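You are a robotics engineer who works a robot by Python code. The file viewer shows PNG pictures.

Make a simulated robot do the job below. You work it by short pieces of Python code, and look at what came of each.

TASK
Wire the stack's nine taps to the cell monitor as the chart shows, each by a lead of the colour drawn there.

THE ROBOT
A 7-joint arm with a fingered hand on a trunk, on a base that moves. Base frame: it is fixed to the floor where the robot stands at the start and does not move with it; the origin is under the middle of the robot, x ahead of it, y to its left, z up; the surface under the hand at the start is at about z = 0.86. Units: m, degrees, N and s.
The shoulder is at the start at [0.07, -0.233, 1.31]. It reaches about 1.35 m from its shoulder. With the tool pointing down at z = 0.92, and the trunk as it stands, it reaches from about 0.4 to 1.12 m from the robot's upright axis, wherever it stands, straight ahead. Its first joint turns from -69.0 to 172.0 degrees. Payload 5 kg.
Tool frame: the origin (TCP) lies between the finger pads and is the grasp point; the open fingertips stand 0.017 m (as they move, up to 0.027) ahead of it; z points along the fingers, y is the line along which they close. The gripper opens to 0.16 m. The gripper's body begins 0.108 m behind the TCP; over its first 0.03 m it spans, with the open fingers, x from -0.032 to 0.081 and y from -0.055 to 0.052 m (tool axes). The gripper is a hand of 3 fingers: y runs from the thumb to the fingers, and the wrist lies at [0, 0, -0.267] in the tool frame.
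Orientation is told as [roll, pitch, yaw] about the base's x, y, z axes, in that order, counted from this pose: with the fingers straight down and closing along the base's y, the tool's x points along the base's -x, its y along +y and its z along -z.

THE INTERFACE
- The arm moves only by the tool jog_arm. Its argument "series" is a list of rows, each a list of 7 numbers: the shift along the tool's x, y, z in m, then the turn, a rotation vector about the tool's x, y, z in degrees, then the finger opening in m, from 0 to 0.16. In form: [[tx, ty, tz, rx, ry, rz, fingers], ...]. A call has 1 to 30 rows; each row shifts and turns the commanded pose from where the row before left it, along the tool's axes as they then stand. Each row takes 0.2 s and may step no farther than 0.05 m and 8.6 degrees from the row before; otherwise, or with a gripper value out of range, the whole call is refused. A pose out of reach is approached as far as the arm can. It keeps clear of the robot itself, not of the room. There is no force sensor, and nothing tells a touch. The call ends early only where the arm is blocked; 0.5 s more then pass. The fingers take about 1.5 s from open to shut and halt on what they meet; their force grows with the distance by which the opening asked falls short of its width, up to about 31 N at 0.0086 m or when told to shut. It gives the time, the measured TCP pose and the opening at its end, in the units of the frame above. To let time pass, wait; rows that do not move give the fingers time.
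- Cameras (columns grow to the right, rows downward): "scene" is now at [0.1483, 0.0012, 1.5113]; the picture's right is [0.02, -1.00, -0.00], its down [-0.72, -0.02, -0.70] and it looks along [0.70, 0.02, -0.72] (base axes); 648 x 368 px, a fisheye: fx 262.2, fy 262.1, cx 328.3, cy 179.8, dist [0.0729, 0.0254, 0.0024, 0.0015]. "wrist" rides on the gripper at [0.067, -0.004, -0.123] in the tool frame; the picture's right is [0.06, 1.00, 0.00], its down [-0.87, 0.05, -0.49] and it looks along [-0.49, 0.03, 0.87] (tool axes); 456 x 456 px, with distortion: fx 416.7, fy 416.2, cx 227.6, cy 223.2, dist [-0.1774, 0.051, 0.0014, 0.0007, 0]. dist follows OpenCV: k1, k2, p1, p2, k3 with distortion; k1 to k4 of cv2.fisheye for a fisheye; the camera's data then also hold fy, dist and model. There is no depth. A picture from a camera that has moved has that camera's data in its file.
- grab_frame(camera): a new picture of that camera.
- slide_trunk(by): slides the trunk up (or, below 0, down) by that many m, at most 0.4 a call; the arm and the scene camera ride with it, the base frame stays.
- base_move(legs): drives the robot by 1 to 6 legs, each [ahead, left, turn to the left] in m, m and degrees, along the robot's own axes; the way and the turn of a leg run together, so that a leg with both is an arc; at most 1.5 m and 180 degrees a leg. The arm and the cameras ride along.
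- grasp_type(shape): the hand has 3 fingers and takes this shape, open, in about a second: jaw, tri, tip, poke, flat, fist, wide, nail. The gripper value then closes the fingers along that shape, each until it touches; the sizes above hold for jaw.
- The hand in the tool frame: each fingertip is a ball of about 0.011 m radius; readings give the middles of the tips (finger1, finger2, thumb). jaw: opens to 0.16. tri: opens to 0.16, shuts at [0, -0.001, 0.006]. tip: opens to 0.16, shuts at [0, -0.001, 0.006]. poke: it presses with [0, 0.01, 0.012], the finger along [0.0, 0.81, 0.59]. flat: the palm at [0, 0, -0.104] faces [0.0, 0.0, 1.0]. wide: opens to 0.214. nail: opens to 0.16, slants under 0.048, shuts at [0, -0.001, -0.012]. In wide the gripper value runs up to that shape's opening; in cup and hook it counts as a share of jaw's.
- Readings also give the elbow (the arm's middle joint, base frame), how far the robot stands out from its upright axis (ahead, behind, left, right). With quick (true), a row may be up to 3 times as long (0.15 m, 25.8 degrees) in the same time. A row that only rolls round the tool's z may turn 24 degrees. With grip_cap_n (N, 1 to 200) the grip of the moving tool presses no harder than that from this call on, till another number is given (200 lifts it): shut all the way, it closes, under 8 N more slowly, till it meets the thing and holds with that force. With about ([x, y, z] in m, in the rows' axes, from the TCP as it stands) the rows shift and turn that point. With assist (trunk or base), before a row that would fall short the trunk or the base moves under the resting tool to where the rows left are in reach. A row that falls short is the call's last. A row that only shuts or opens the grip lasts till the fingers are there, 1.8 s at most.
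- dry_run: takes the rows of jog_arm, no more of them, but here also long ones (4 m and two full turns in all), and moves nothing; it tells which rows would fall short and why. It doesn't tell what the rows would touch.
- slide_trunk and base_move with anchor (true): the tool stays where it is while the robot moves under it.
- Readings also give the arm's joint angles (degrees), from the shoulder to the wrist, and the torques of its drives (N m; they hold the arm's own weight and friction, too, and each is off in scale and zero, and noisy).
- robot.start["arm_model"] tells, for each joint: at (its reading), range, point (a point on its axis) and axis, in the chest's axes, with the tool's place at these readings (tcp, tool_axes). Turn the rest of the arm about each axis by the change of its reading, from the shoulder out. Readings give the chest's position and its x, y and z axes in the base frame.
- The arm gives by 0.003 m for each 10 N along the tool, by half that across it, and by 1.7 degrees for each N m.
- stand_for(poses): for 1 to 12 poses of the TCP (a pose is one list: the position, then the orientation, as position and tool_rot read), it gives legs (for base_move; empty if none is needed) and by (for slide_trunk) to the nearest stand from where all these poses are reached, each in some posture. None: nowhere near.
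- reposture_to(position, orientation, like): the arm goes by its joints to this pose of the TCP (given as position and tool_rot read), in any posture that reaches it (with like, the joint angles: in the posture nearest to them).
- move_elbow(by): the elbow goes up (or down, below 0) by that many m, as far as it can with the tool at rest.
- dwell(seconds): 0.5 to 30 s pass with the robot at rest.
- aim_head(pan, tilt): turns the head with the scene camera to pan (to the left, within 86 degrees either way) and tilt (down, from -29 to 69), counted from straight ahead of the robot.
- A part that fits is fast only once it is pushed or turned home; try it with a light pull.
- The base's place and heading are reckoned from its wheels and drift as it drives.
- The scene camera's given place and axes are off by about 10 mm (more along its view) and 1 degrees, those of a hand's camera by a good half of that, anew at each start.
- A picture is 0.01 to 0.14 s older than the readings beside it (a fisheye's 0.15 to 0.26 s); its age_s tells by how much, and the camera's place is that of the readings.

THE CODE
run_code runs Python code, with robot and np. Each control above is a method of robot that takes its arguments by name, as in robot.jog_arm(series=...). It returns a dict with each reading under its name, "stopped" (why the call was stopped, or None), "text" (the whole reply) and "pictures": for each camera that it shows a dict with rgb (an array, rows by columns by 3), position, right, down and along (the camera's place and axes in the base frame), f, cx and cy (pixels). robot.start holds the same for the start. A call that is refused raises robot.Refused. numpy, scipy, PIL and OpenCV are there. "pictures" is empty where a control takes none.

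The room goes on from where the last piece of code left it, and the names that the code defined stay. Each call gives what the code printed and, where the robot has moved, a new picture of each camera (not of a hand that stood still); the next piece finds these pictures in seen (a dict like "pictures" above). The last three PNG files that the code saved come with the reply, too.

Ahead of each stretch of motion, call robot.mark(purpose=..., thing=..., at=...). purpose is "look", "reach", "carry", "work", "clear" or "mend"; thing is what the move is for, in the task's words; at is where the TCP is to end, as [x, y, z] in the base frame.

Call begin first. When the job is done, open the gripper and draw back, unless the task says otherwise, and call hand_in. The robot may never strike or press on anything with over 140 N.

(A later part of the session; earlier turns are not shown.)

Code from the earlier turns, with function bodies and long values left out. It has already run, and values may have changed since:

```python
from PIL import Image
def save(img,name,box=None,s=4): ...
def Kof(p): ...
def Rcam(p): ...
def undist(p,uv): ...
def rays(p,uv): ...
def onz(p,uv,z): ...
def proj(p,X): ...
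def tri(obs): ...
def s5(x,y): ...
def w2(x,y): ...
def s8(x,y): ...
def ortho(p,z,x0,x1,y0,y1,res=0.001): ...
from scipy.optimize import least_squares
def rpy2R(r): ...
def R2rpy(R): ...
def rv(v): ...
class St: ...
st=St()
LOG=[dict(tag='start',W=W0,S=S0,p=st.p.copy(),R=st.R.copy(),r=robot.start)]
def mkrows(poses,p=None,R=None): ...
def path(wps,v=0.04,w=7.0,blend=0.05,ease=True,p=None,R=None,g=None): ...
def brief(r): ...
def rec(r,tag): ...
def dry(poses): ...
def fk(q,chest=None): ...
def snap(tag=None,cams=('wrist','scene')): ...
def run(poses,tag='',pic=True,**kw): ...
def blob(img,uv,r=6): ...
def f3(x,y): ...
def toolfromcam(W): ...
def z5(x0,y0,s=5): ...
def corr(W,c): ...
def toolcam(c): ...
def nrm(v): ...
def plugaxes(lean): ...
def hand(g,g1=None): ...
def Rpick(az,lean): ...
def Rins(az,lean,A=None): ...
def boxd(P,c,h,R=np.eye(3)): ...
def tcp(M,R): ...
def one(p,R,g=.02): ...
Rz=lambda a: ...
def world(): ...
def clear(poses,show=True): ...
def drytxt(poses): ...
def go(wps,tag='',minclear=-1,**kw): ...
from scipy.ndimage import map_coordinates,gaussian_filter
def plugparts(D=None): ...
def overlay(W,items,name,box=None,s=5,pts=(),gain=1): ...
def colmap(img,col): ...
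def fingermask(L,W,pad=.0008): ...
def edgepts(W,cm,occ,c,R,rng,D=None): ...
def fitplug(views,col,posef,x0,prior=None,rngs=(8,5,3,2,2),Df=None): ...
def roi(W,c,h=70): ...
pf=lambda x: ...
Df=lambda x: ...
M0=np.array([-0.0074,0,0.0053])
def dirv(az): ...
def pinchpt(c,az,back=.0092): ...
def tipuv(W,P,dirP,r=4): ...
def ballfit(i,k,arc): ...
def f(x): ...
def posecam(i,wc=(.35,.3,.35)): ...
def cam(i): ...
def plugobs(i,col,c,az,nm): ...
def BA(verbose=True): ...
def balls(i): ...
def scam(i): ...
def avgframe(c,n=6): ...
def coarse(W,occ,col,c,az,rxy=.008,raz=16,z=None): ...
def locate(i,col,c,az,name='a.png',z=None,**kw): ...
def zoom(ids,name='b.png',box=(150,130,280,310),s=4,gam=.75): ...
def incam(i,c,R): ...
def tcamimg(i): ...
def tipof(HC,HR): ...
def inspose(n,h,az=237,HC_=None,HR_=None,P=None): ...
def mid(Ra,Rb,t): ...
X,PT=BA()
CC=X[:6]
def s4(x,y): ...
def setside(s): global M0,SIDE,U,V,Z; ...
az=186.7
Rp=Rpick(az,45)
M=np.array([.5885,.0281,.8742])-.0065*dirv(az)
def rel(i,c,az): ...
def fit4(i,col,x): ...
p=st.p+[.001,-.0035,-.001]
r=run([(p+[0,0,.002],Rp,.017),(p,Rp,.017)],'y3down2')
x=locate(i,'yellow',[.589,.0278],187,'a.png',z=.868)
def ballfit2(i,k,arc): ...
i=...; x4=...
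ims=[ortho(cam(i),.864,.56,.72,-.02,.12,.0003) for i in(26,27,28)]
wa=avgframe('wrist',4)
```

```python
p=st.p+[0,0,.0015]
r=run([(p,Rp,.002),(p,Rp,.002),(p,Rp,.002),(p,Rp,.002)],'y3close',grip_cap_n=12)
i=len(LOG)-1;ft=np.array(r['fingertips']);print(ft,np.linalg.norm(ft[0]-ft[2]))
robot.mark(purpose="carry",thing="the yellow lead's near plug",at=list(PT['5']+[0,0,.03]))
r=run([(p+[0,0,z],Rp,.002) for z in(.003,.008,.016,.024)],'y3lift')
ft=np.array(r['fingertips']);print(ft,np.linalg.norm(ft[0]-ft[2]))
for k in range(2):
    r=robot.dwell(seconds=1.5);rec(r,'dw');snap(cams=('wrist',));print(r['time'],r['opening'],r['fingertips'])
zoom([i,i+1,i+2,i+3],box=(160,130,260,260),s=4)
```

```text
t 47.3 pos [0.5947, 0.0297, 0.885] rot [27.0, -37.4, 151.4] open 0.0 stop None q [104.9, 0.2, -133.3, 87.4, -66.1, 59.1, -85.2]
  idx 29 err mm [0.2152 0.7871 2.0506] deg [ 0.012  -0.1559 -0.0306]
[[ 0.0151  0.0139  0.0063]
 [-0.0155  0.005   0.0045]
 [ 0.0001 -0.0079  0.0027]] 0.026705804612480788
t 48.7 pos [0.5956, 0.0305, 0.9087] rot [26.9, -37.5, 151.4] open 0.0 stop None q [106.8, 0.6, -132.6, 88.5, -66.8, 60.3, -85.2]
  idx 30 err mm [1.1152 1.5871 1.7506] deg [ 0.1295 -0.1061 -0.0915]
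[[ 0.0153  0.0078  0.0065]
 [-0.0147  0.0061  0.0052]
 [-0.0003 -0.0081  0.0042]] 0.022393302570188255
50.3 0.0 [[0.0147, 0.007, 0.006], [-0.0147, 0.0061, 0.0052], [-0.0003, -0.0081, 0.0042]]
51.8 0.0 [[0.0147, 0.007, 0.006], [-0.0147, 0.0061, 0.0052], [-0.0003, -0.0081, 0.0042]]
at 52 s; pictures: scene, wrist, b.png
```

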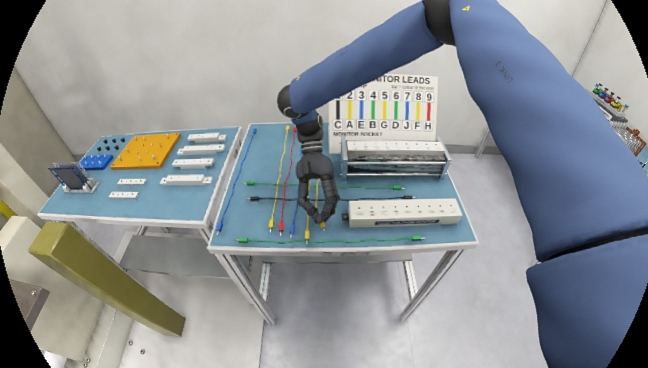

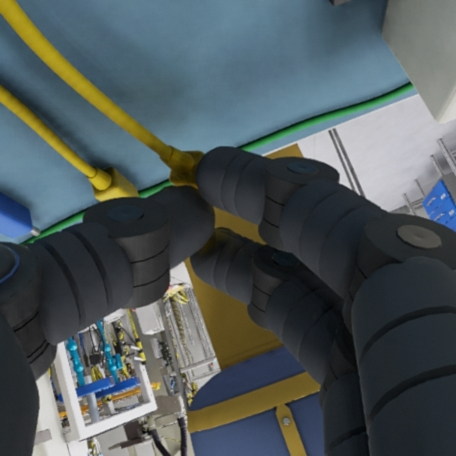

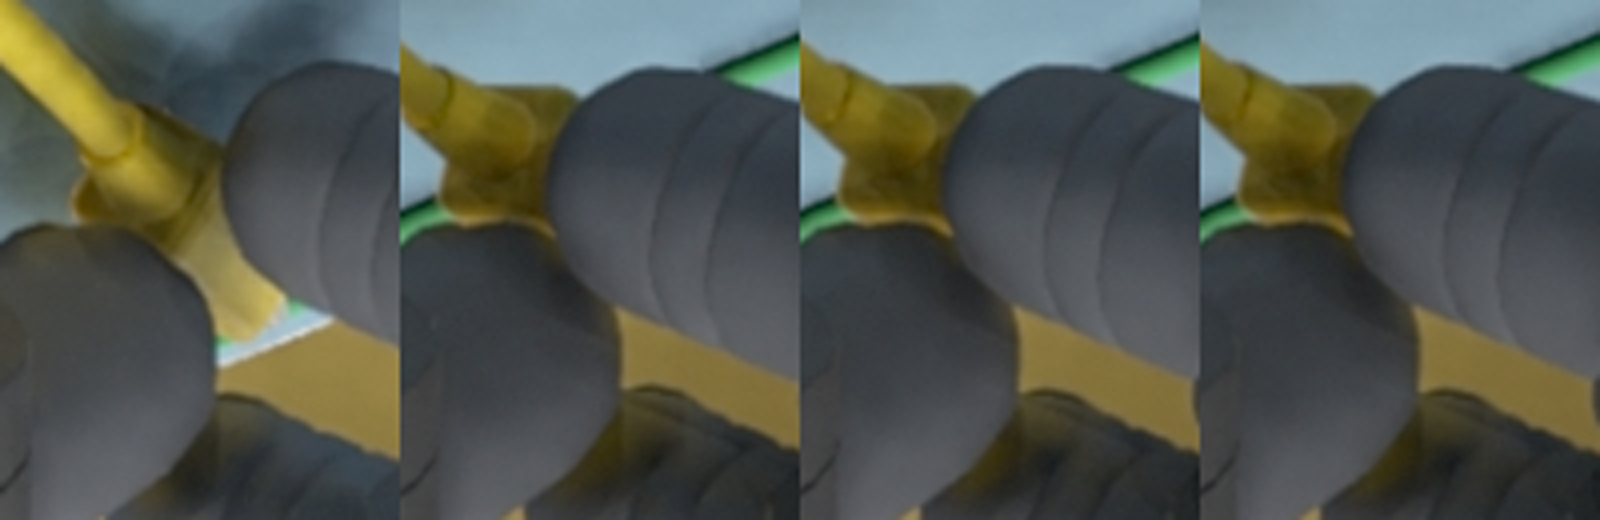

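```python
robot.mark(purpose="mend",thing="the yellow lead's near plug, rolled in the pinch",at=[0.594,0.031,0.883])
p=st.p.copy()
r=run([(p-[0,0,.010],Rp,.002),(p-[0,0,.017],Rp,.002),(p-[0,0,.017],Rp,.018),(p-[0,0,.017],Rp,.018)],'y3rel')
i=len(LOG)-1;print(r['fingertips'])
x=locate(i,'yellow',[.588,.028],187,'a.png',z=.868)
zoom([i],box=(100,90,290,290),s=4)
```

```text
t 53.3 pos [0.594, 0.0311, 0.8907] rot [27.1, -37.3, 151.4] open 0.0176 stop None q [105.4, 0.3, -133.0, 87.8, -66.3, 59.4, -85.1]
  idx 33 err mm [-0.4848  2.1871  0.7506] deg [-0.1055 -0.2057  0.0303]
[[0.0146, 0.0188, 0.0058], [-0.0146, 0.0187, 0.0058], [-0.0006, -0.0206, 0.0055]]
plug [  0.5876   0.0277 189.684 ] n [69] rms 0.77 score 0.81 free z [  0.5852   0.0278   0.8668 190.2612]
at 53 s; pictures: scene, wrist, a.png, b.png
```

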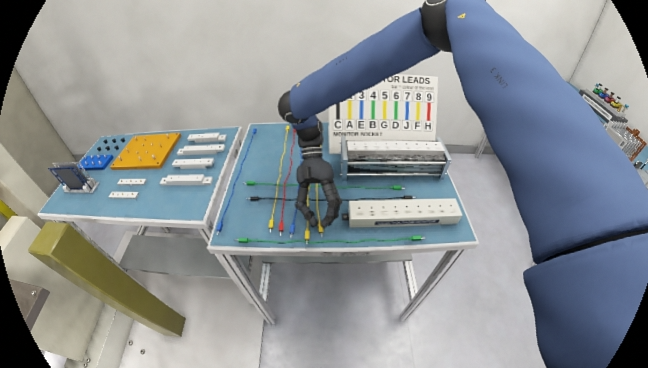

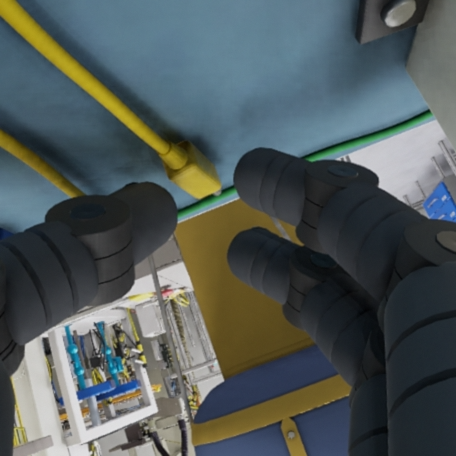

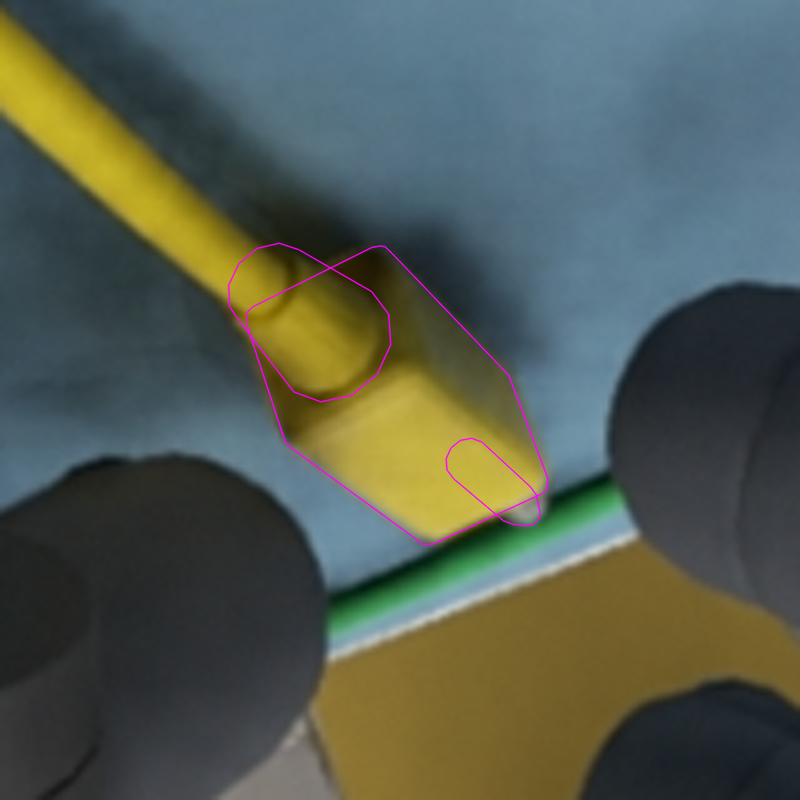

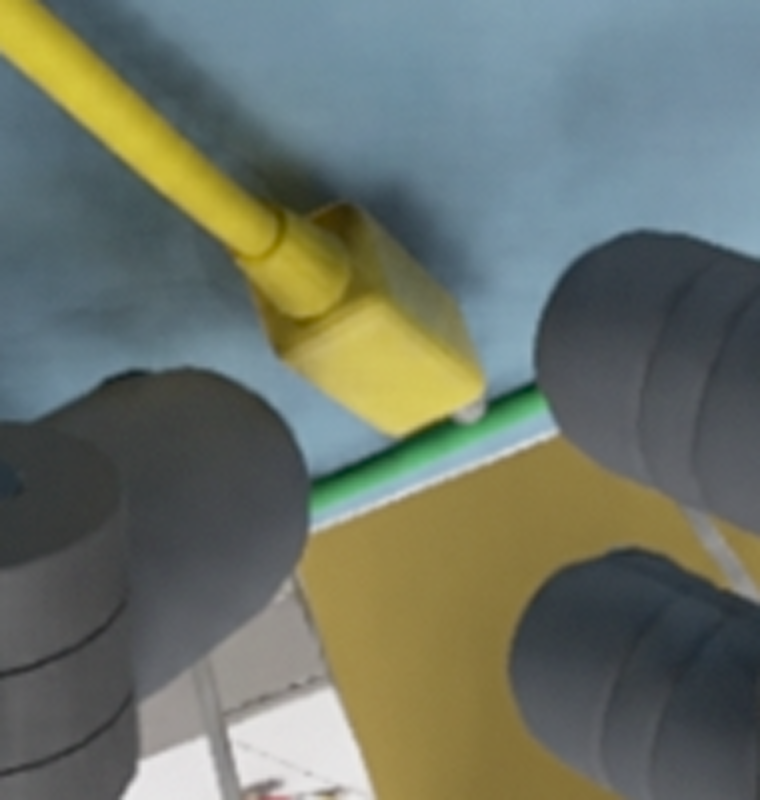

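```python
def fit5(i,col,x,zsd=.0012,z0=.8677):
    """plug on the table: x,y,z,az,roll"""
    p5=lambda y:(y[:3],Rz(y[3])@rv([y[4],0,0]))
    y,n,e=fitplug([(cam(i),fingermask(LOG[i],None,.0015))],col,p5,[x[0],x[1],z0,x[2],0],prior=lambda y:[(y[2]-z0)/zsd*2,y[4]/4],rngs=(3,2,2))
    return y,e,p5(y)
def relcam(i,c,az):
    cc,R=incam(i,np.array(c[:3]),Rz(az))
    b=np.array([ballfit2(i,0,(115,255)),ballfit2(i,1,(120,235)),ballfit2(i,2,(-80,45))])
    return (b-cc)@R*1e3
y,e,pz=fit5(33,'yellow',x);print(y,e);overlay(cam(33),[pz],'a.png',roi(cam(33),y[:3],60),7)
rl=relcam(33,y,y[3]);print(rl)
def Mworld(): return st.p+st.R@M0
# pinch middle in the plug frame now, and wanted
now=(rl[0]+rl[2])/2;want=np.array([-6.5,-1.7,6.6]);d=Rz(y[3])@(want-now)/1e3;print(now,d)
Rp=Rpick(y[3],45);M=Mworld()+d
r=run([(tcp(M+[0,0,.004],Rp),Rp,.0135),(tcp(M,Rp),Rp,.0135)],'y3down3')
i=len(LOG)-1;y,e,pz=fit5(i,'yellow',y[[0,1,3]]);print(y,e,r['joint torques']);print(relcam(i,y,y[3]))
overlay(cam(i),[pz],'b.png',roi(cam(i),y[:3],70),7)
```

```text
[  0.5876   0.0276   0.8681 190.3159  -5.7753] 0.5632968496160663
[[ -4.8448  23.1785  15.7684]
 [ 13.1733   7.9603  34.3219]
 [-10.4739 -18.8878  11.6507]]
[-7.6594  2.1453 13.7096] [-0.0018  0.0036 -0.0071]
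t 54.2 pos [0.5914, 0.0329, 0.8838] rot [26.9, -37.7, 155.0] open 0.0137 stop None q [105.5, -2.0, -134.6, 87.2, -66.2, 59.7, -88.1]
  idx 34 err mm [-1.0344  0.5113  0.9602] deg [ 0.2203  0.0836 -0.1077]
[  0.5867   0.0283   0.8679 190.3743  -4.5167] 0.40694992920919115 [54.32, 6.73, 7.78, -4.13, 0.11, 0.48, 0.28]
[[ -5.9723  18.2657   7.8003]
 [ 12.8458   4.2278  26.4959]
 [ -7.8026 -18.2257   6.8317]]
at 54 s; pictures: scene, wrist, a.png, b.png
```

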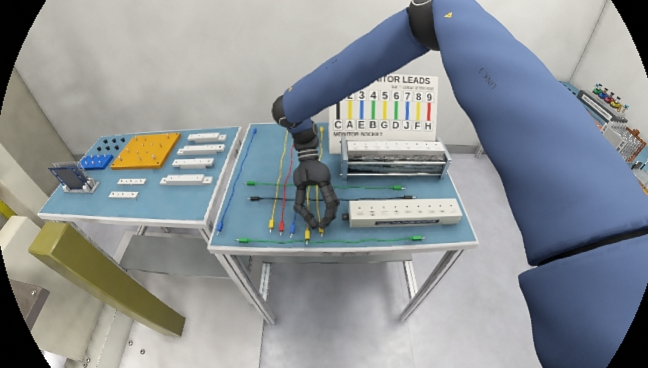

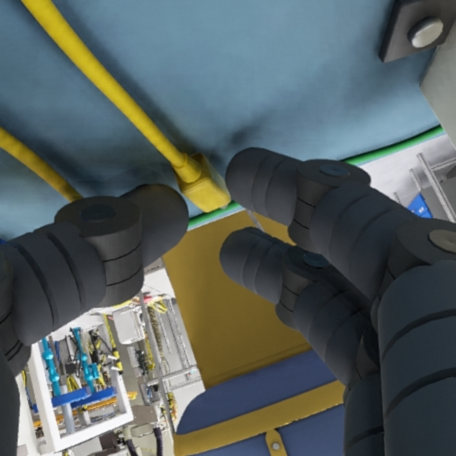

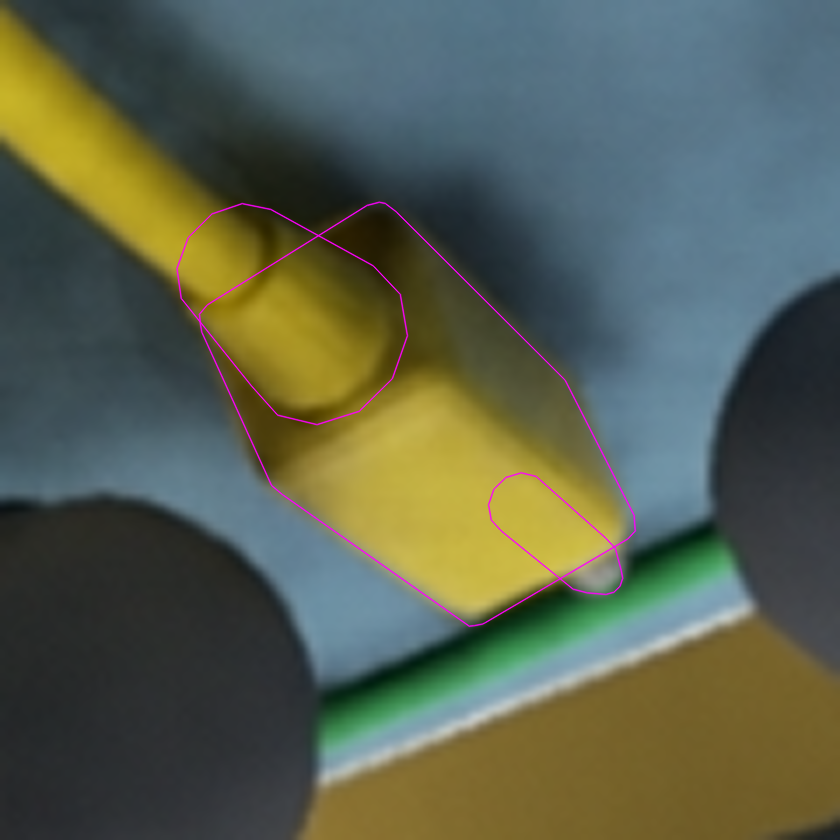

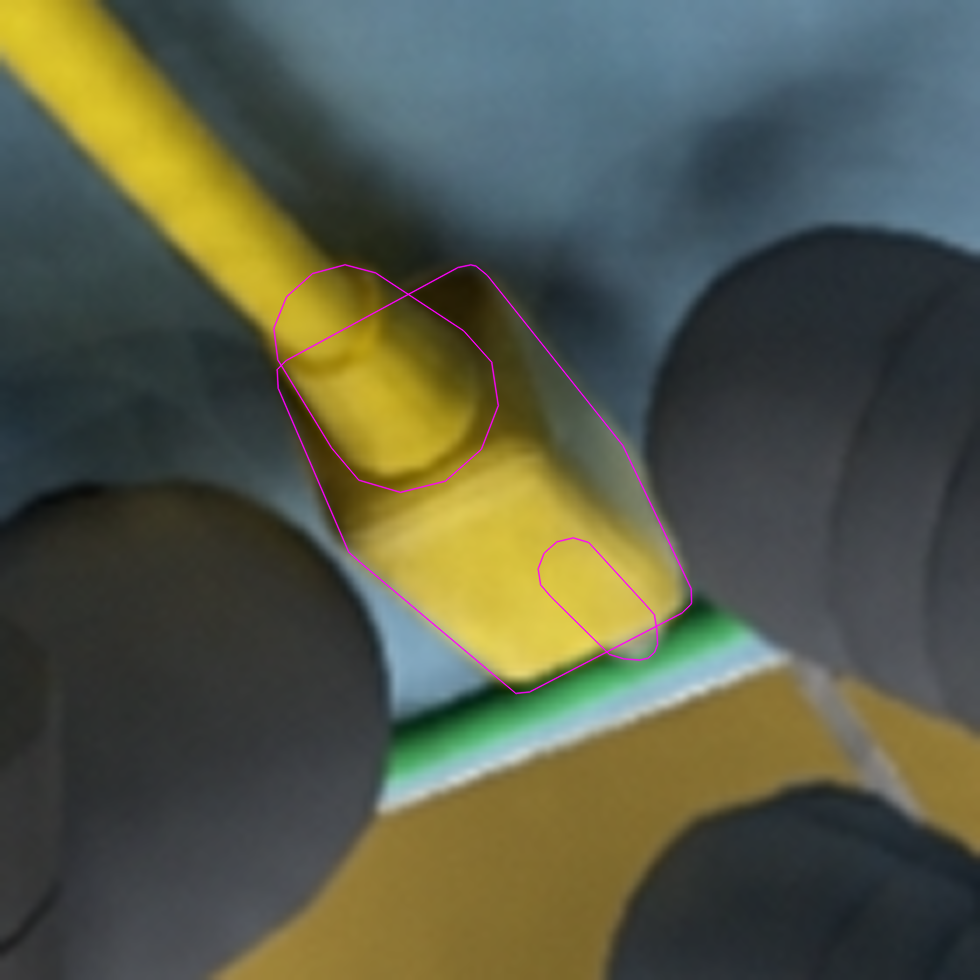

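```python
p=st.p+[0,.0012,-.0005]
r=run([(p,Rp,.0135),(p,Rp,0.0)],'y3close2',grip_cap_n=5);print(r['fingertips'])
ids=[len(LOG)-1]
for k in range(3):
    r=robot.dwell(seconds=.5);rec(r,'dw');snap(cams=('wrist',));ft=np.array(r['fingertips']);print(r['time'],r['opening'],r['fingertips'],np.linalg.norm(ft[0]-ft[2]));ids.append(len(LOG)-1)
zoom(ids,box=(160,130,260,260),s=4)
```

```text
t 55.2 pos [0.5934, 0.0344, 0.8836] rot [26.7, -37.6, 154.9] open 0.0039 stop None q [105.4, -2.1, -134.6, 86.9, -66.2, 59.8, -88.1]
  idx 35 err mm [0.9656 0.8113 1.2602] deg [ 0.3217 -0.0744 -0.3295]
[[0.0143, 0.0147, 0.0058], [-0.0144, 0.0089, 0.006], [0.0003, -0.0135, 0.005]]
55.7 0.0026 [[0.0153, 0.0137, 0.0075], [-0.0153, 0.0092, 0.0047], [0.0006, -0.0131, 0.0045]] 0.030713677734846408
56.2 0.0026 [[0.0153, 0.0137, 0.0075], [-0.0153, 0.0092, 0.0047], [0.0006, -0.0131, 0.0045]] 0.030713677734846408
56.7 0.0026 [[0.0153, 0.0137, 0.0075], [-0.0153, 0.0092, 0.0047], [0.0006, -0.0131, 0.0045]] 0.030713677734846408
at 57 s; pictures: scene, wrist, b.png
```

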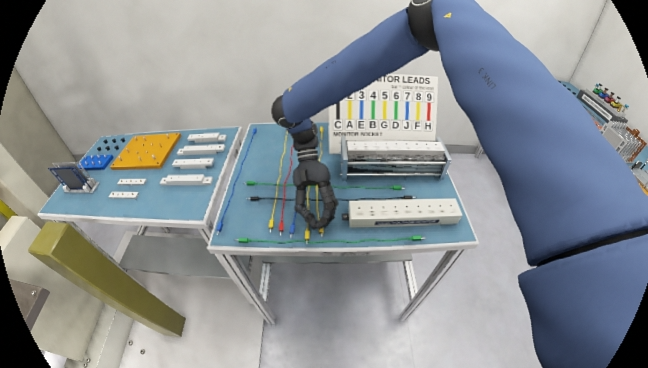

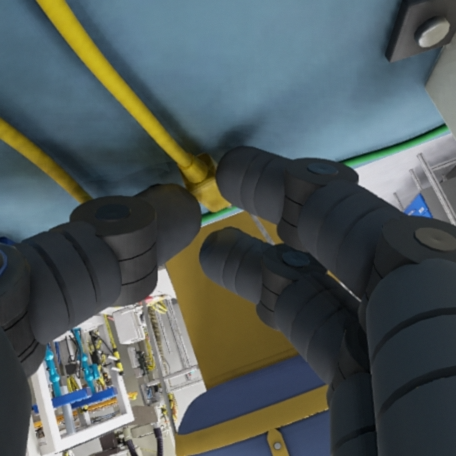

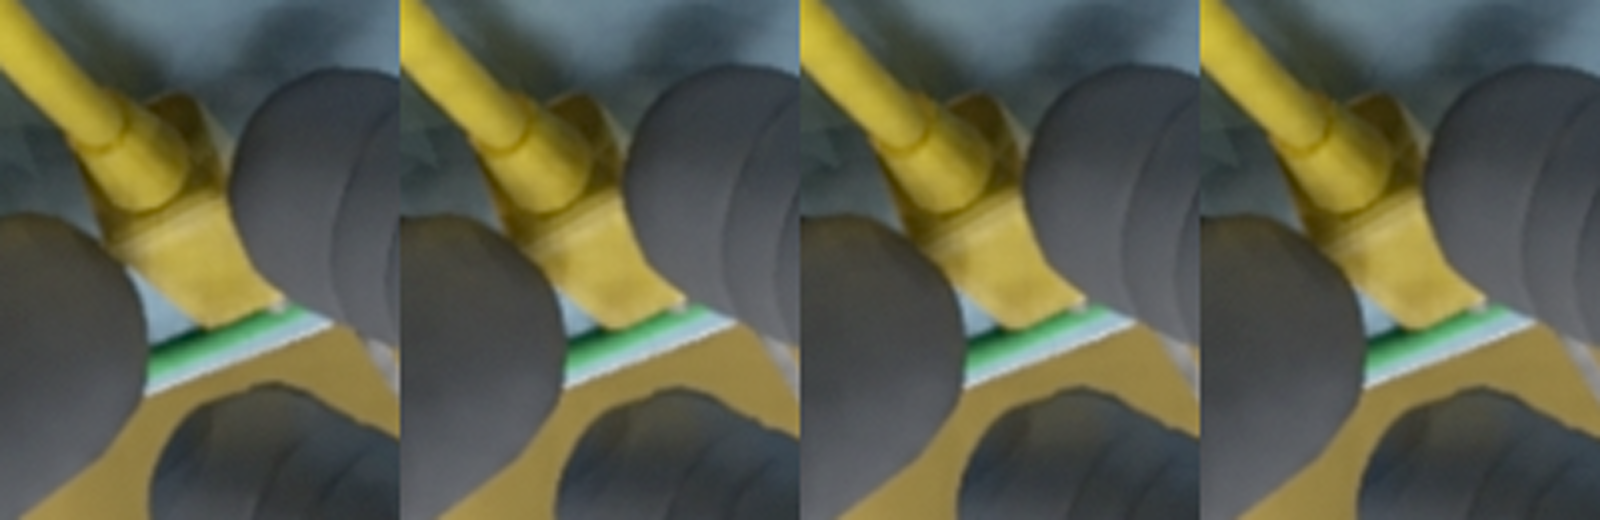

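```python
robot.mark(purpose="carry",thing="the yellow lead's near plug",at=list(PT['5']+[0,0,.03]))
p=st.p.copy();i0=len(LOG)-1
r=run([(p+[0,0,z],Rp,0.) for z in(.004,.010,.018,.028,.04)],'y3lift2')
ft=np.array(r['fingertips']);print(ft,np.linalg.norm(ft[0]-ft[2]))
zoom([i0,i0+1],box=(160,130,260,260),s=7)
```

```text
t 58.1 pos [0.5933, 0.0355, 0.9242] rot [26.7, -37.6, 154.9] open 0.0026 stop None q [108.7, -1.6, -133.5, 88.6, -67.4, 61.8, -88.4]
  idx 39 err mm [0.8656 1.9113 1.8602] deg [ 0.3217 -0.0744 -0.3295]
[[ 0.0153  0.0137  0.0075]
 [-0.0153  0.0092  0.0047]
 [ 0.0006 -0.0131  0.0045]] 0.030713677734846408
at 58 s; pictures: scene, wrist, b.png
```

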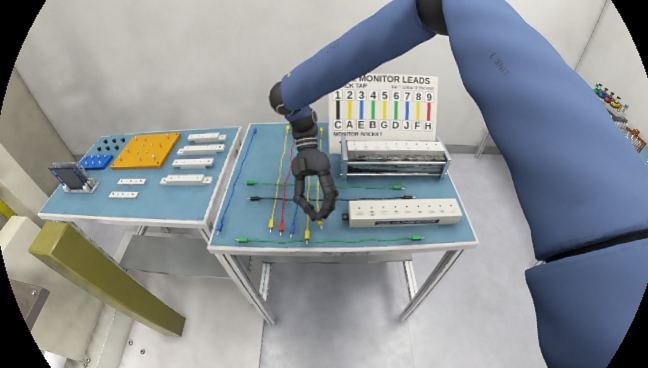

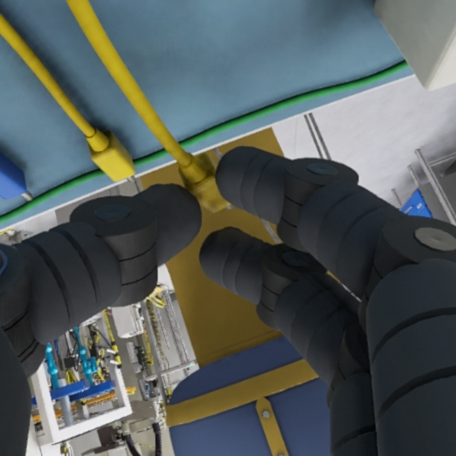

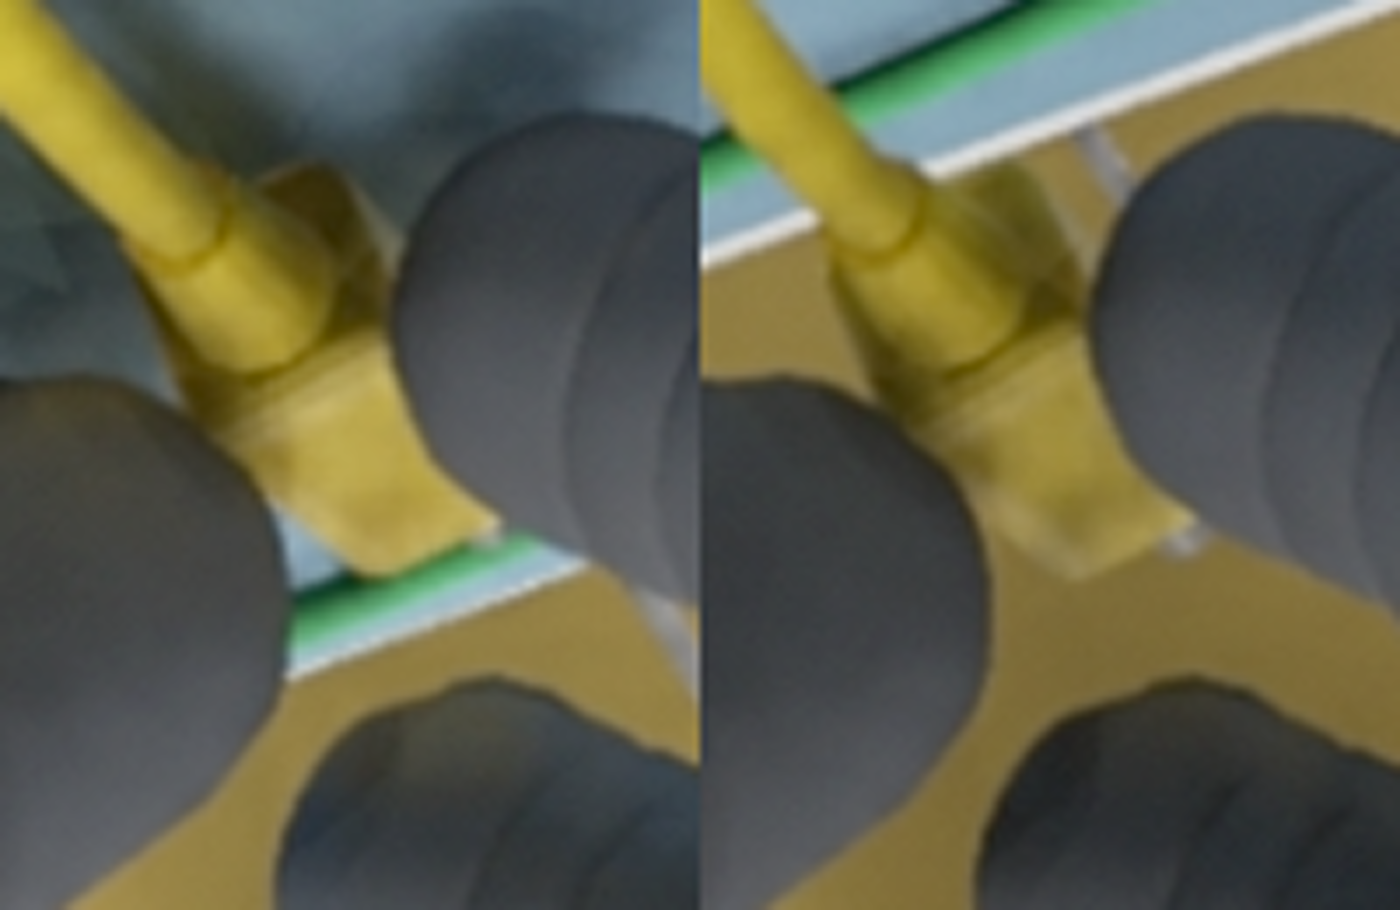

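```python
RI=Rins(123,45);i0=len(LOG)-1
r=go([((.575,.035,1.06),mid(Rp,RI,.3),0)],'y3up1',v=.02,w=5)
ft=np.array(r['fingertips']);print(ft,np.linalg.norm(ft[0]-ft[2]))
zoom([i0,i0+1],box=(160,130,260,260),s=7)
save(LOG[-1]['S']['rgb'],'c.png',(200,60,490,270),4)
```

```text
rows 8 clear: {}
t 60.3 pos [0.5764, 0.0354, 1.0617] rot [22.3, -9.5, 140.5] open 0.0002 stop None q [120.3, 7.5, -117.2, 106.6, -71.7, 44.4, -51.2]
  idx 40 err mm [1.4 0.4 1.7] deg [ 0.0594 -0.2071 -0.4031]
[[ 0.0149  0.0083  0.0054]
 [-0.0146  0.0079  0.0054]
 [-0.0005 -0.0075  0.0033]] 0.022163257883262562
at 60 s; pictures: scene, wrist, b.png, c.png
```

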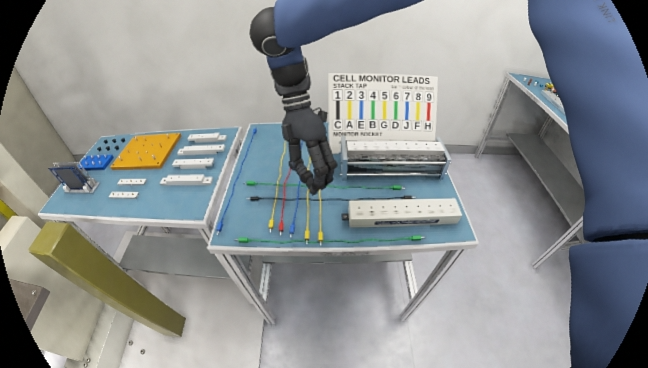

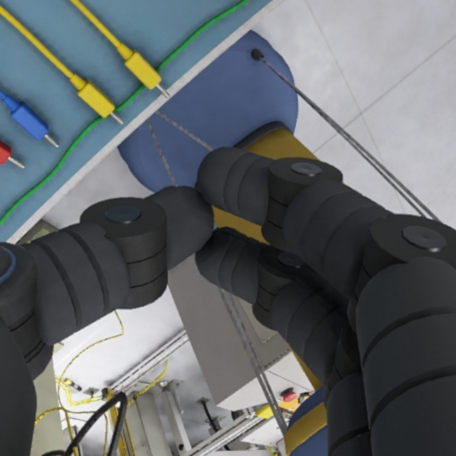

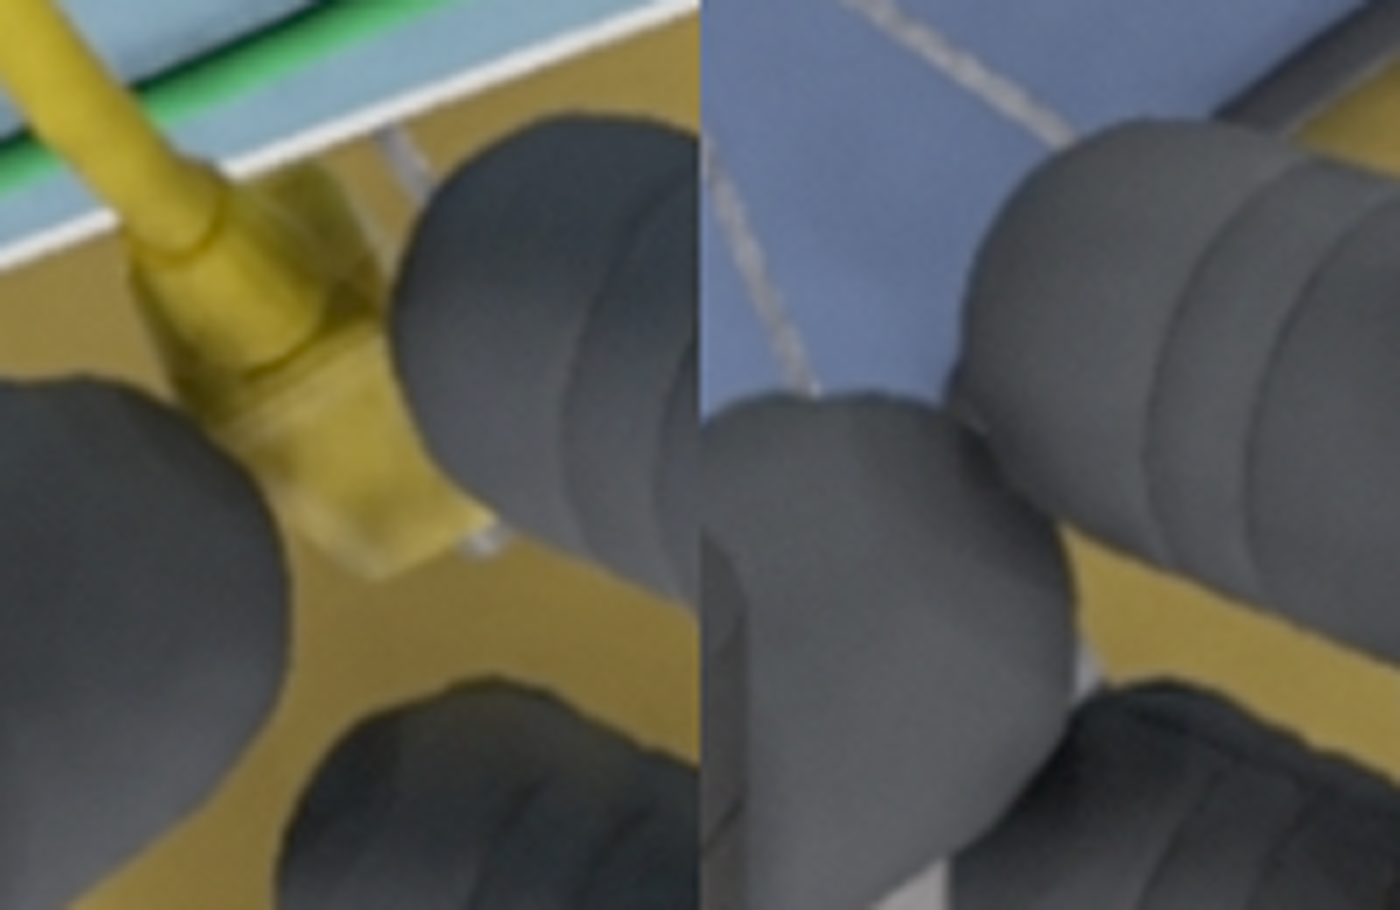

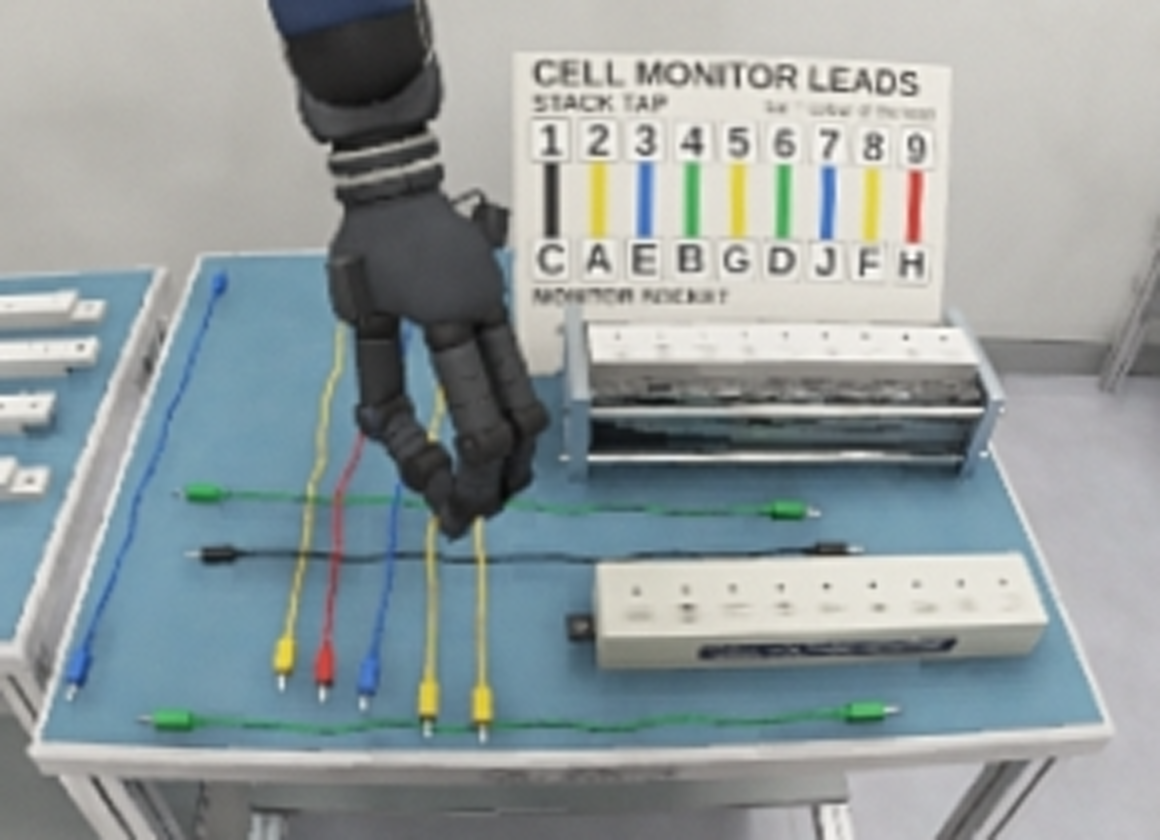

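```python
robot.mark(purpose="mend",thing="the yellow lead's near plug, slipped out of the pinch",at=[0.56,0.03,0.87])
r=robot.grasp_type(shape='nail');rec(r,'nail');print(r['opening'],r['fingertips']);st.g=.16
r=run([(st.p,st.R,.021)],'nail21',grip_cap_n=200);print(r['fingertips'])
save(np.clip(255*(avgframe('wrist',3)/255)**.6,0,255).astype(np.uint8),'a.png',None,3)
save(np.clip(255*(avgframe('scene',4)/255)**.6,0,255).astype(np.uint8),'b.png',(265,100,355,205),10)
```

```text
0.1594 [[0.0151, 0.0875, 0.0078], [-0.0145, 0.0823, 0.0088], [0.0, -0.0892, 0.006]]
t 64.3 pos [0.5762, 0.0353, 1.0615] rot [22.5, -9.4, 140.5] open 0.0205 stop None q [120.3, 7.5, -117.3, 106.6, -71.7, 44.5, -51.3]
  idx 42 err mm [1.2 0.3 1.5] deg [-0.1565 -0.1596 -0.3699]
[[0.0152, 0.0185, -0.0132], [-0.0141, 0.0191, -0.0136], [0.0005, -0.0209, -0.0146]]
at 64 s; pictures: scene, wrist, a.png, b.png
```

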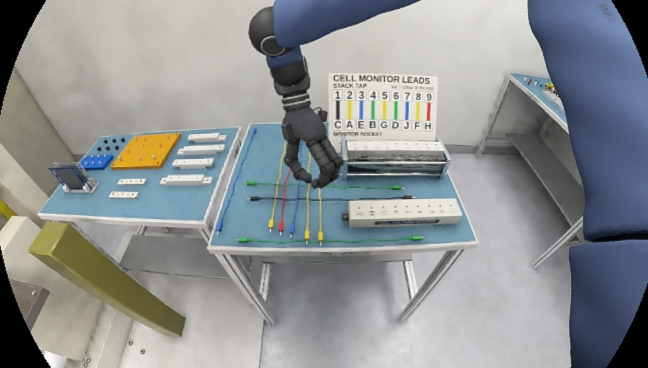

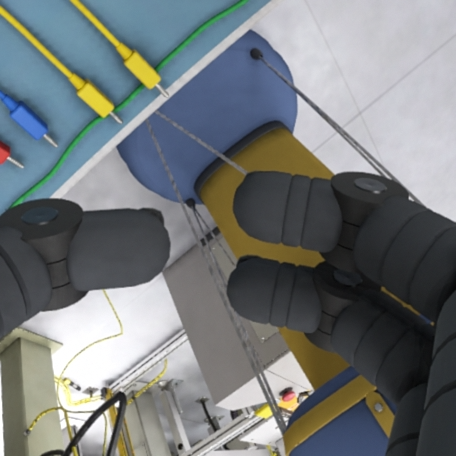

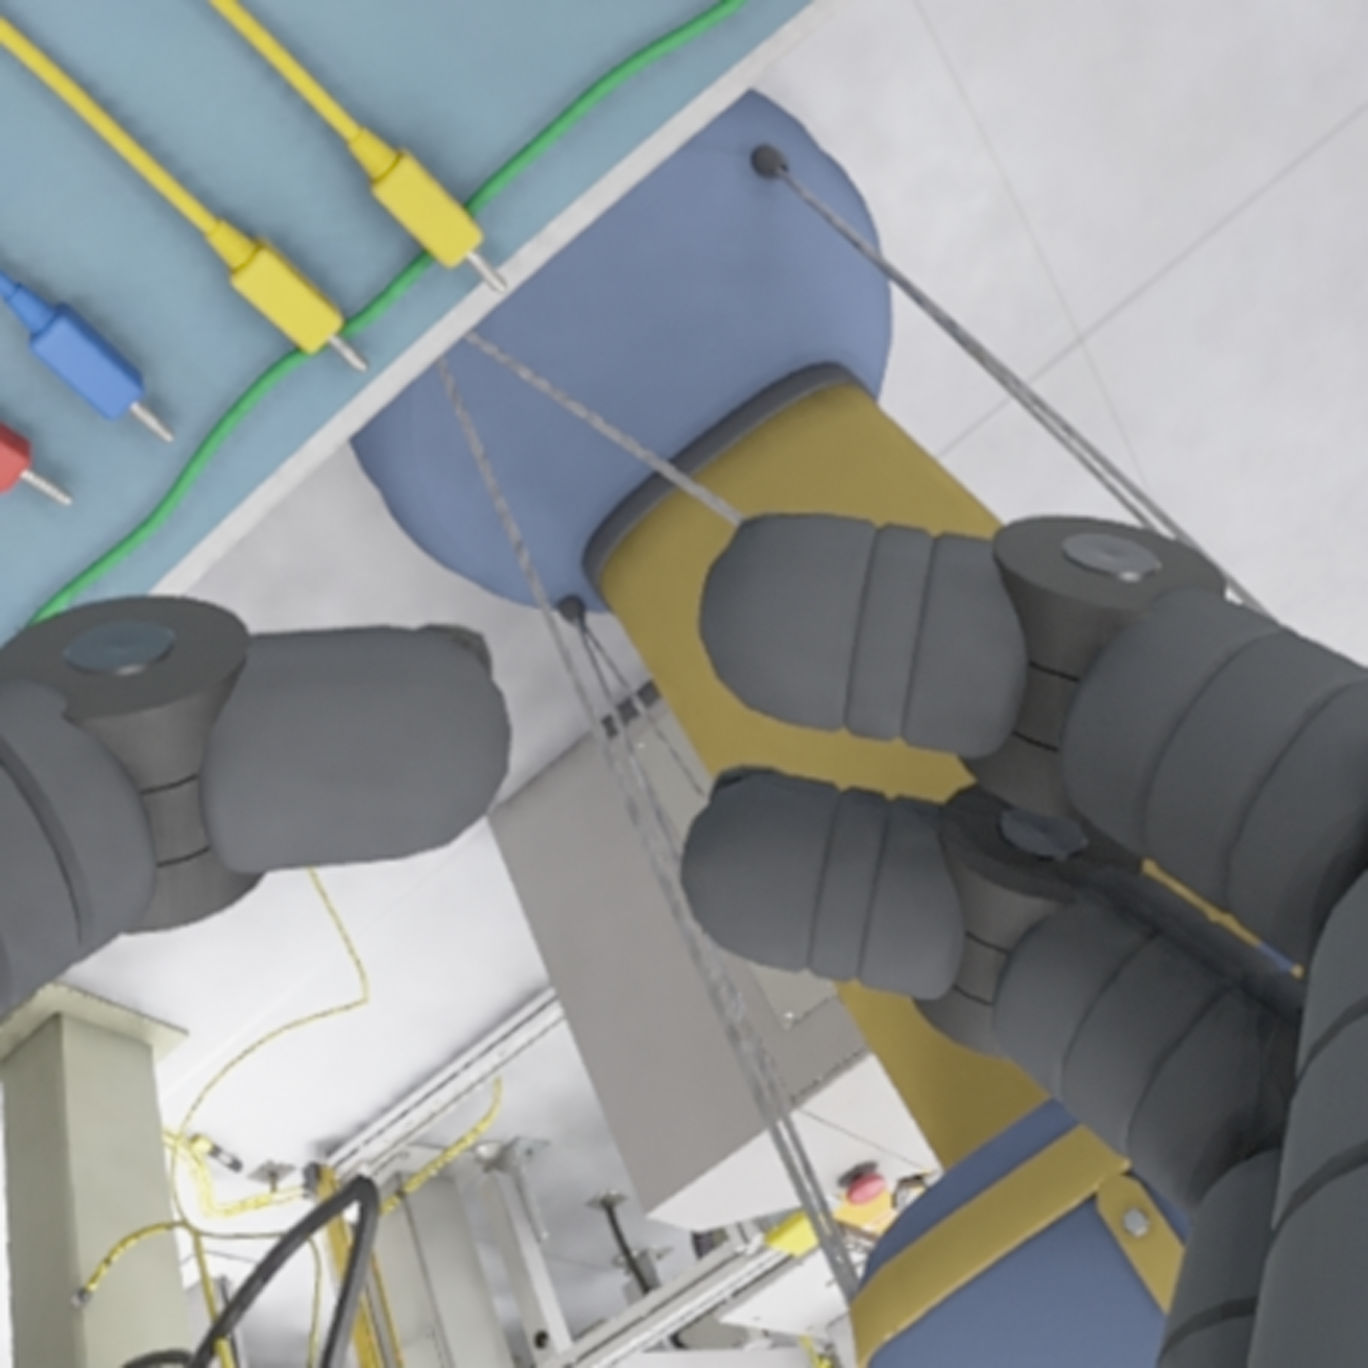

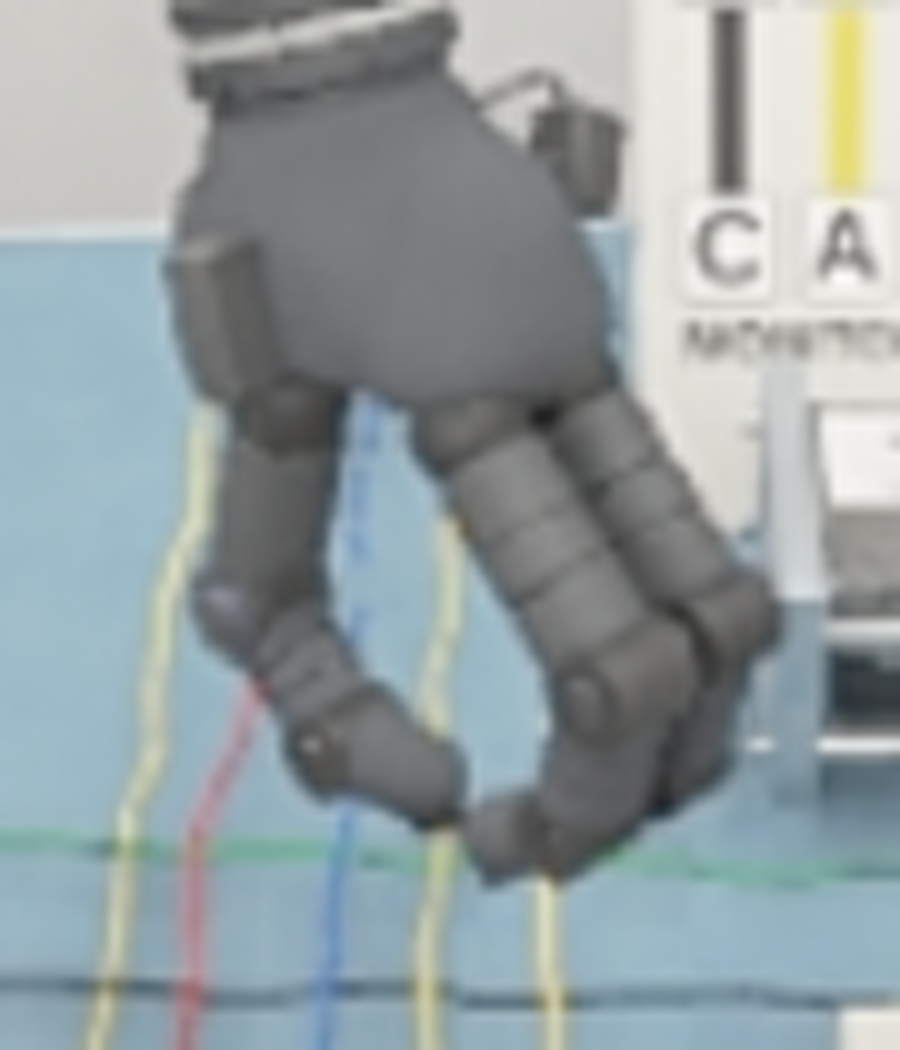

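```python
T=toolcam(CC)
def onx(uv,x): d=rays(T,uv)[0];return T['position']+d*(x-T['position'][0])/d[0]
t3=lambda x,y:((x+.5)/3-.5,(y+.5)/3-.5)
bn=np.array([ballfit2(42,0,(120,260)),ballfit2(42,1,(100,220)),ballfit2(42,2,(-20,80))]);print(bn*1e3)
J=np.array([onx(t3(1110,553),.028),onx(t3(1043,833),-.002),onx(t3(120,648),.013)]);print(J*1e3)
for k in range(3):
    d=bn[k]-J[k];print(k,'len',np.hypot(d[1],d[2])*1e3,'slant',np.degrees(np.arctan2(abs(d[1]),d[2])))
# thumb nail corner in both shapes
b5=ballfit2(9,2,(-75,45));J5=onx(((210+.5)/2-.5,(432+.5)/2-.5),.013)
for xx in(.002,.003,.004,.005,.006,.007):
    c=onx(t3(483,636),xx)-bn[2];l=nrm((bn[2]-J[2])*[0,1,1]);dr=np.array([0,-l[2],l[1]])
    c2=onx((130+(148+.5)/6-.5,110+(438+.5)/6-.5),xx)-b5;l2=nrm((b5-J5)*[0,1,1]);dr2=np.array([0,-l2[2],l2[1]])
    print(xx,'nail pose',c*1e3,'fwd,dors',round(c@l*1e3,1),round(c@dr*1e3,1),'| tip pose',round(c2@l2*1e3,1),round(c2@dr2*1e3,1))
for xx in(-.012,-.011,-.010,-.009): print('F2',xx,(onx(t3(722,775),xx)-bn[1])*1e3)
def naxes(phi):
    f=np.radians(phi);a=np.array([-np.cos(f),0,np.sin(f)]);top=np.array([-np.sin(f),0,-np.cos(f)]);return np.array([a,np.cross(top,a),top]).T
for az in(180,165,195):
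    R=Rins(az,None,naxes(8));print(az,R2rpy(R),R[:,2])
    for n in '19AJ': print(' ',n,one(PT[n]+[0,0,.03],R)[:230])
save(np.clip(255*(avgframe('wrist',4)/255)**.6,0,255).astype(np.uint8),'a.png',(100,160,300,330),7)
```

```text
[[ 15.0246  18.5473 -12.7321]
 [-14.9907  18.617  -13.1581]
 [  0.0082 -21.1439 -14.391 ]]
[[ 28.      41.9703 -23.8388]
 [ -2.      42.5409 -22.9194]
 [ 13.     -44.2741 -21.6501]]
0 len 25.92279511540082 slant 64.63069734725333
1 len 25.83870332875016 slant 67.8038680170205
2 len 24.242558790140315 slant 72.57616112414799
0.002 nail pose [ 1.9918  6.6634 18.5636] fwd,dors 11.9 15.7 | tip pose 17.2 15.8
0.003 nail pose [ 2.9918  6.9214 16.708 ] fwd,dors 11.6 13.9 | tip pose 15.4 14.5
0.004 nail pose [ 3.9918  7.1794 14.8525] fwd,dors 11.3 12.0 | tip pose 13.6 13.2
0.005 nail pose [ 4.9918  7.4374 12.997 ] fwd,dors 11.0 10.2 | tip pose 11.8 11.9
0.006 nail pose [ 5.9918  7.6954 11.1414] fwd,dors 10.7 8.3 | tip pose 9.9 10.6
0.007 nail pose [6.9918 7.9534 9.2859] fwd,dors 10.4 6.5 | tip pose 8.1 9.2
F2 -0.012 [ 2.9907 -5.6169 12.7255]
F2 -0.011 [ 3.9907 -5.7482 11.2529]
F2 -0.01 [ 4.9907 -5.8795  9.7802]
F2 -0.009 [ 5.9907 -6.0108  8.3076]
180 [  0.  82. 180.] [ 0.9903 -0.     -0.1392]
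  1 would fall short: row 8 (row 8: joint 3, 5 at its end (1 is at the shoulder); short by 0.027 m and 10.0 degrees; another posture of the arm reaches the last pose; with assist the robot looks for a place from which the rows are in 
  9 would fall short: row 8 (row 8: joint 3, 7 at its end (1 is at the shoulder); short by 0.045 m and 11.0 degrees; another posture of the arm reaches the last pose; with assist the robot looks for a place from which the rows are in 
  A would fall short: row 6, 7, 8 (row 6: the arm would meet the robot's body; short by 0.004 m and 2.0 degrees; another posture of the arm reaches the last pose; with assist the robot looks for a place from which the rows are in reac
  J would fall short: row 5, 6, 7, 8 (row 5: joint 3, 4 at its end (1 is at the shoulder); short by 0.016 m and 4.0 degrees; another posture of the arm reaches the last pose; with assist the robot looks for a place from which the rows
165 [  0.  82. 165.] [ 0.9565 -0.2563 -0.1392]
  1 would fall short: row 7 (row 7: joint 3, 5 at its end (1 is at the shoulder); short by 0.038 m and 13.0 degrees; another posture of the arm reaches the last pose; with assist the robot looks for a place from which the rows are in 
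  9 would fall short: row 7 (row 7: joint 3 at its end (1 is at the shoulder); short by 0.014 m and 3.0 degrees; another posture of the arm reaches the last pose; with assist the robot looks for a place from which the rows are in reac
  A would fall short: row 6, 7 (row 6: joint 2, 5 at its end (1 is at the shoulder); short by 0.026 m and 14.0 degrees; another posture of the arm reaches the last pose; with assist the robot looks for a place from which the rows are 
  J would fall short: row 5, 6, 7 (row 5: joint 3, 4, 5 at its end (1 is at the shoulder); short by 0.019 m and 5.0 degrees; another posture of the arm reaches the last pose; with assist the robot looks for a place from which the rows
195 [   0.   82. -165.] [ 0.9565  0.2563 -0.1392]
  1 would fall short: row 8 (row 8: joint 3 at its end (1 is at the shoulder); short by 0.035 m and 13.0 degrees; another posture of the arm reaches the last pose; with assist the robot looks for a place from which the rows are in rea
  9 would fall short: row 8 (row 8: joint 3, 7 at its end (1 is at the shoulder); short by 0.059 m and 14.0 degrees; another posture of the arm reaches the last pose; with assist the robot looks for a place from which the rows are in 
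  A would fall short: row 6, 7, 8 (row 6: joint 3, 4, 5 at its end (1 is at the shoulder); short by 0.003 m and 2.0 degrees; another posture of the arm reaches the last pose; with assist the robot looks for a place from which the rows
  J would fall short: row 5, 6, 7, 8 (row 5: joint 3, 4 at its end (1 is at the shoulder); short by 0.038 m and 10.0 degrees; another posture of the arm reaches the last pose; with assist the robot looks for a place from which the row
at 64 s; pictures: scene, wrist, a.png
```

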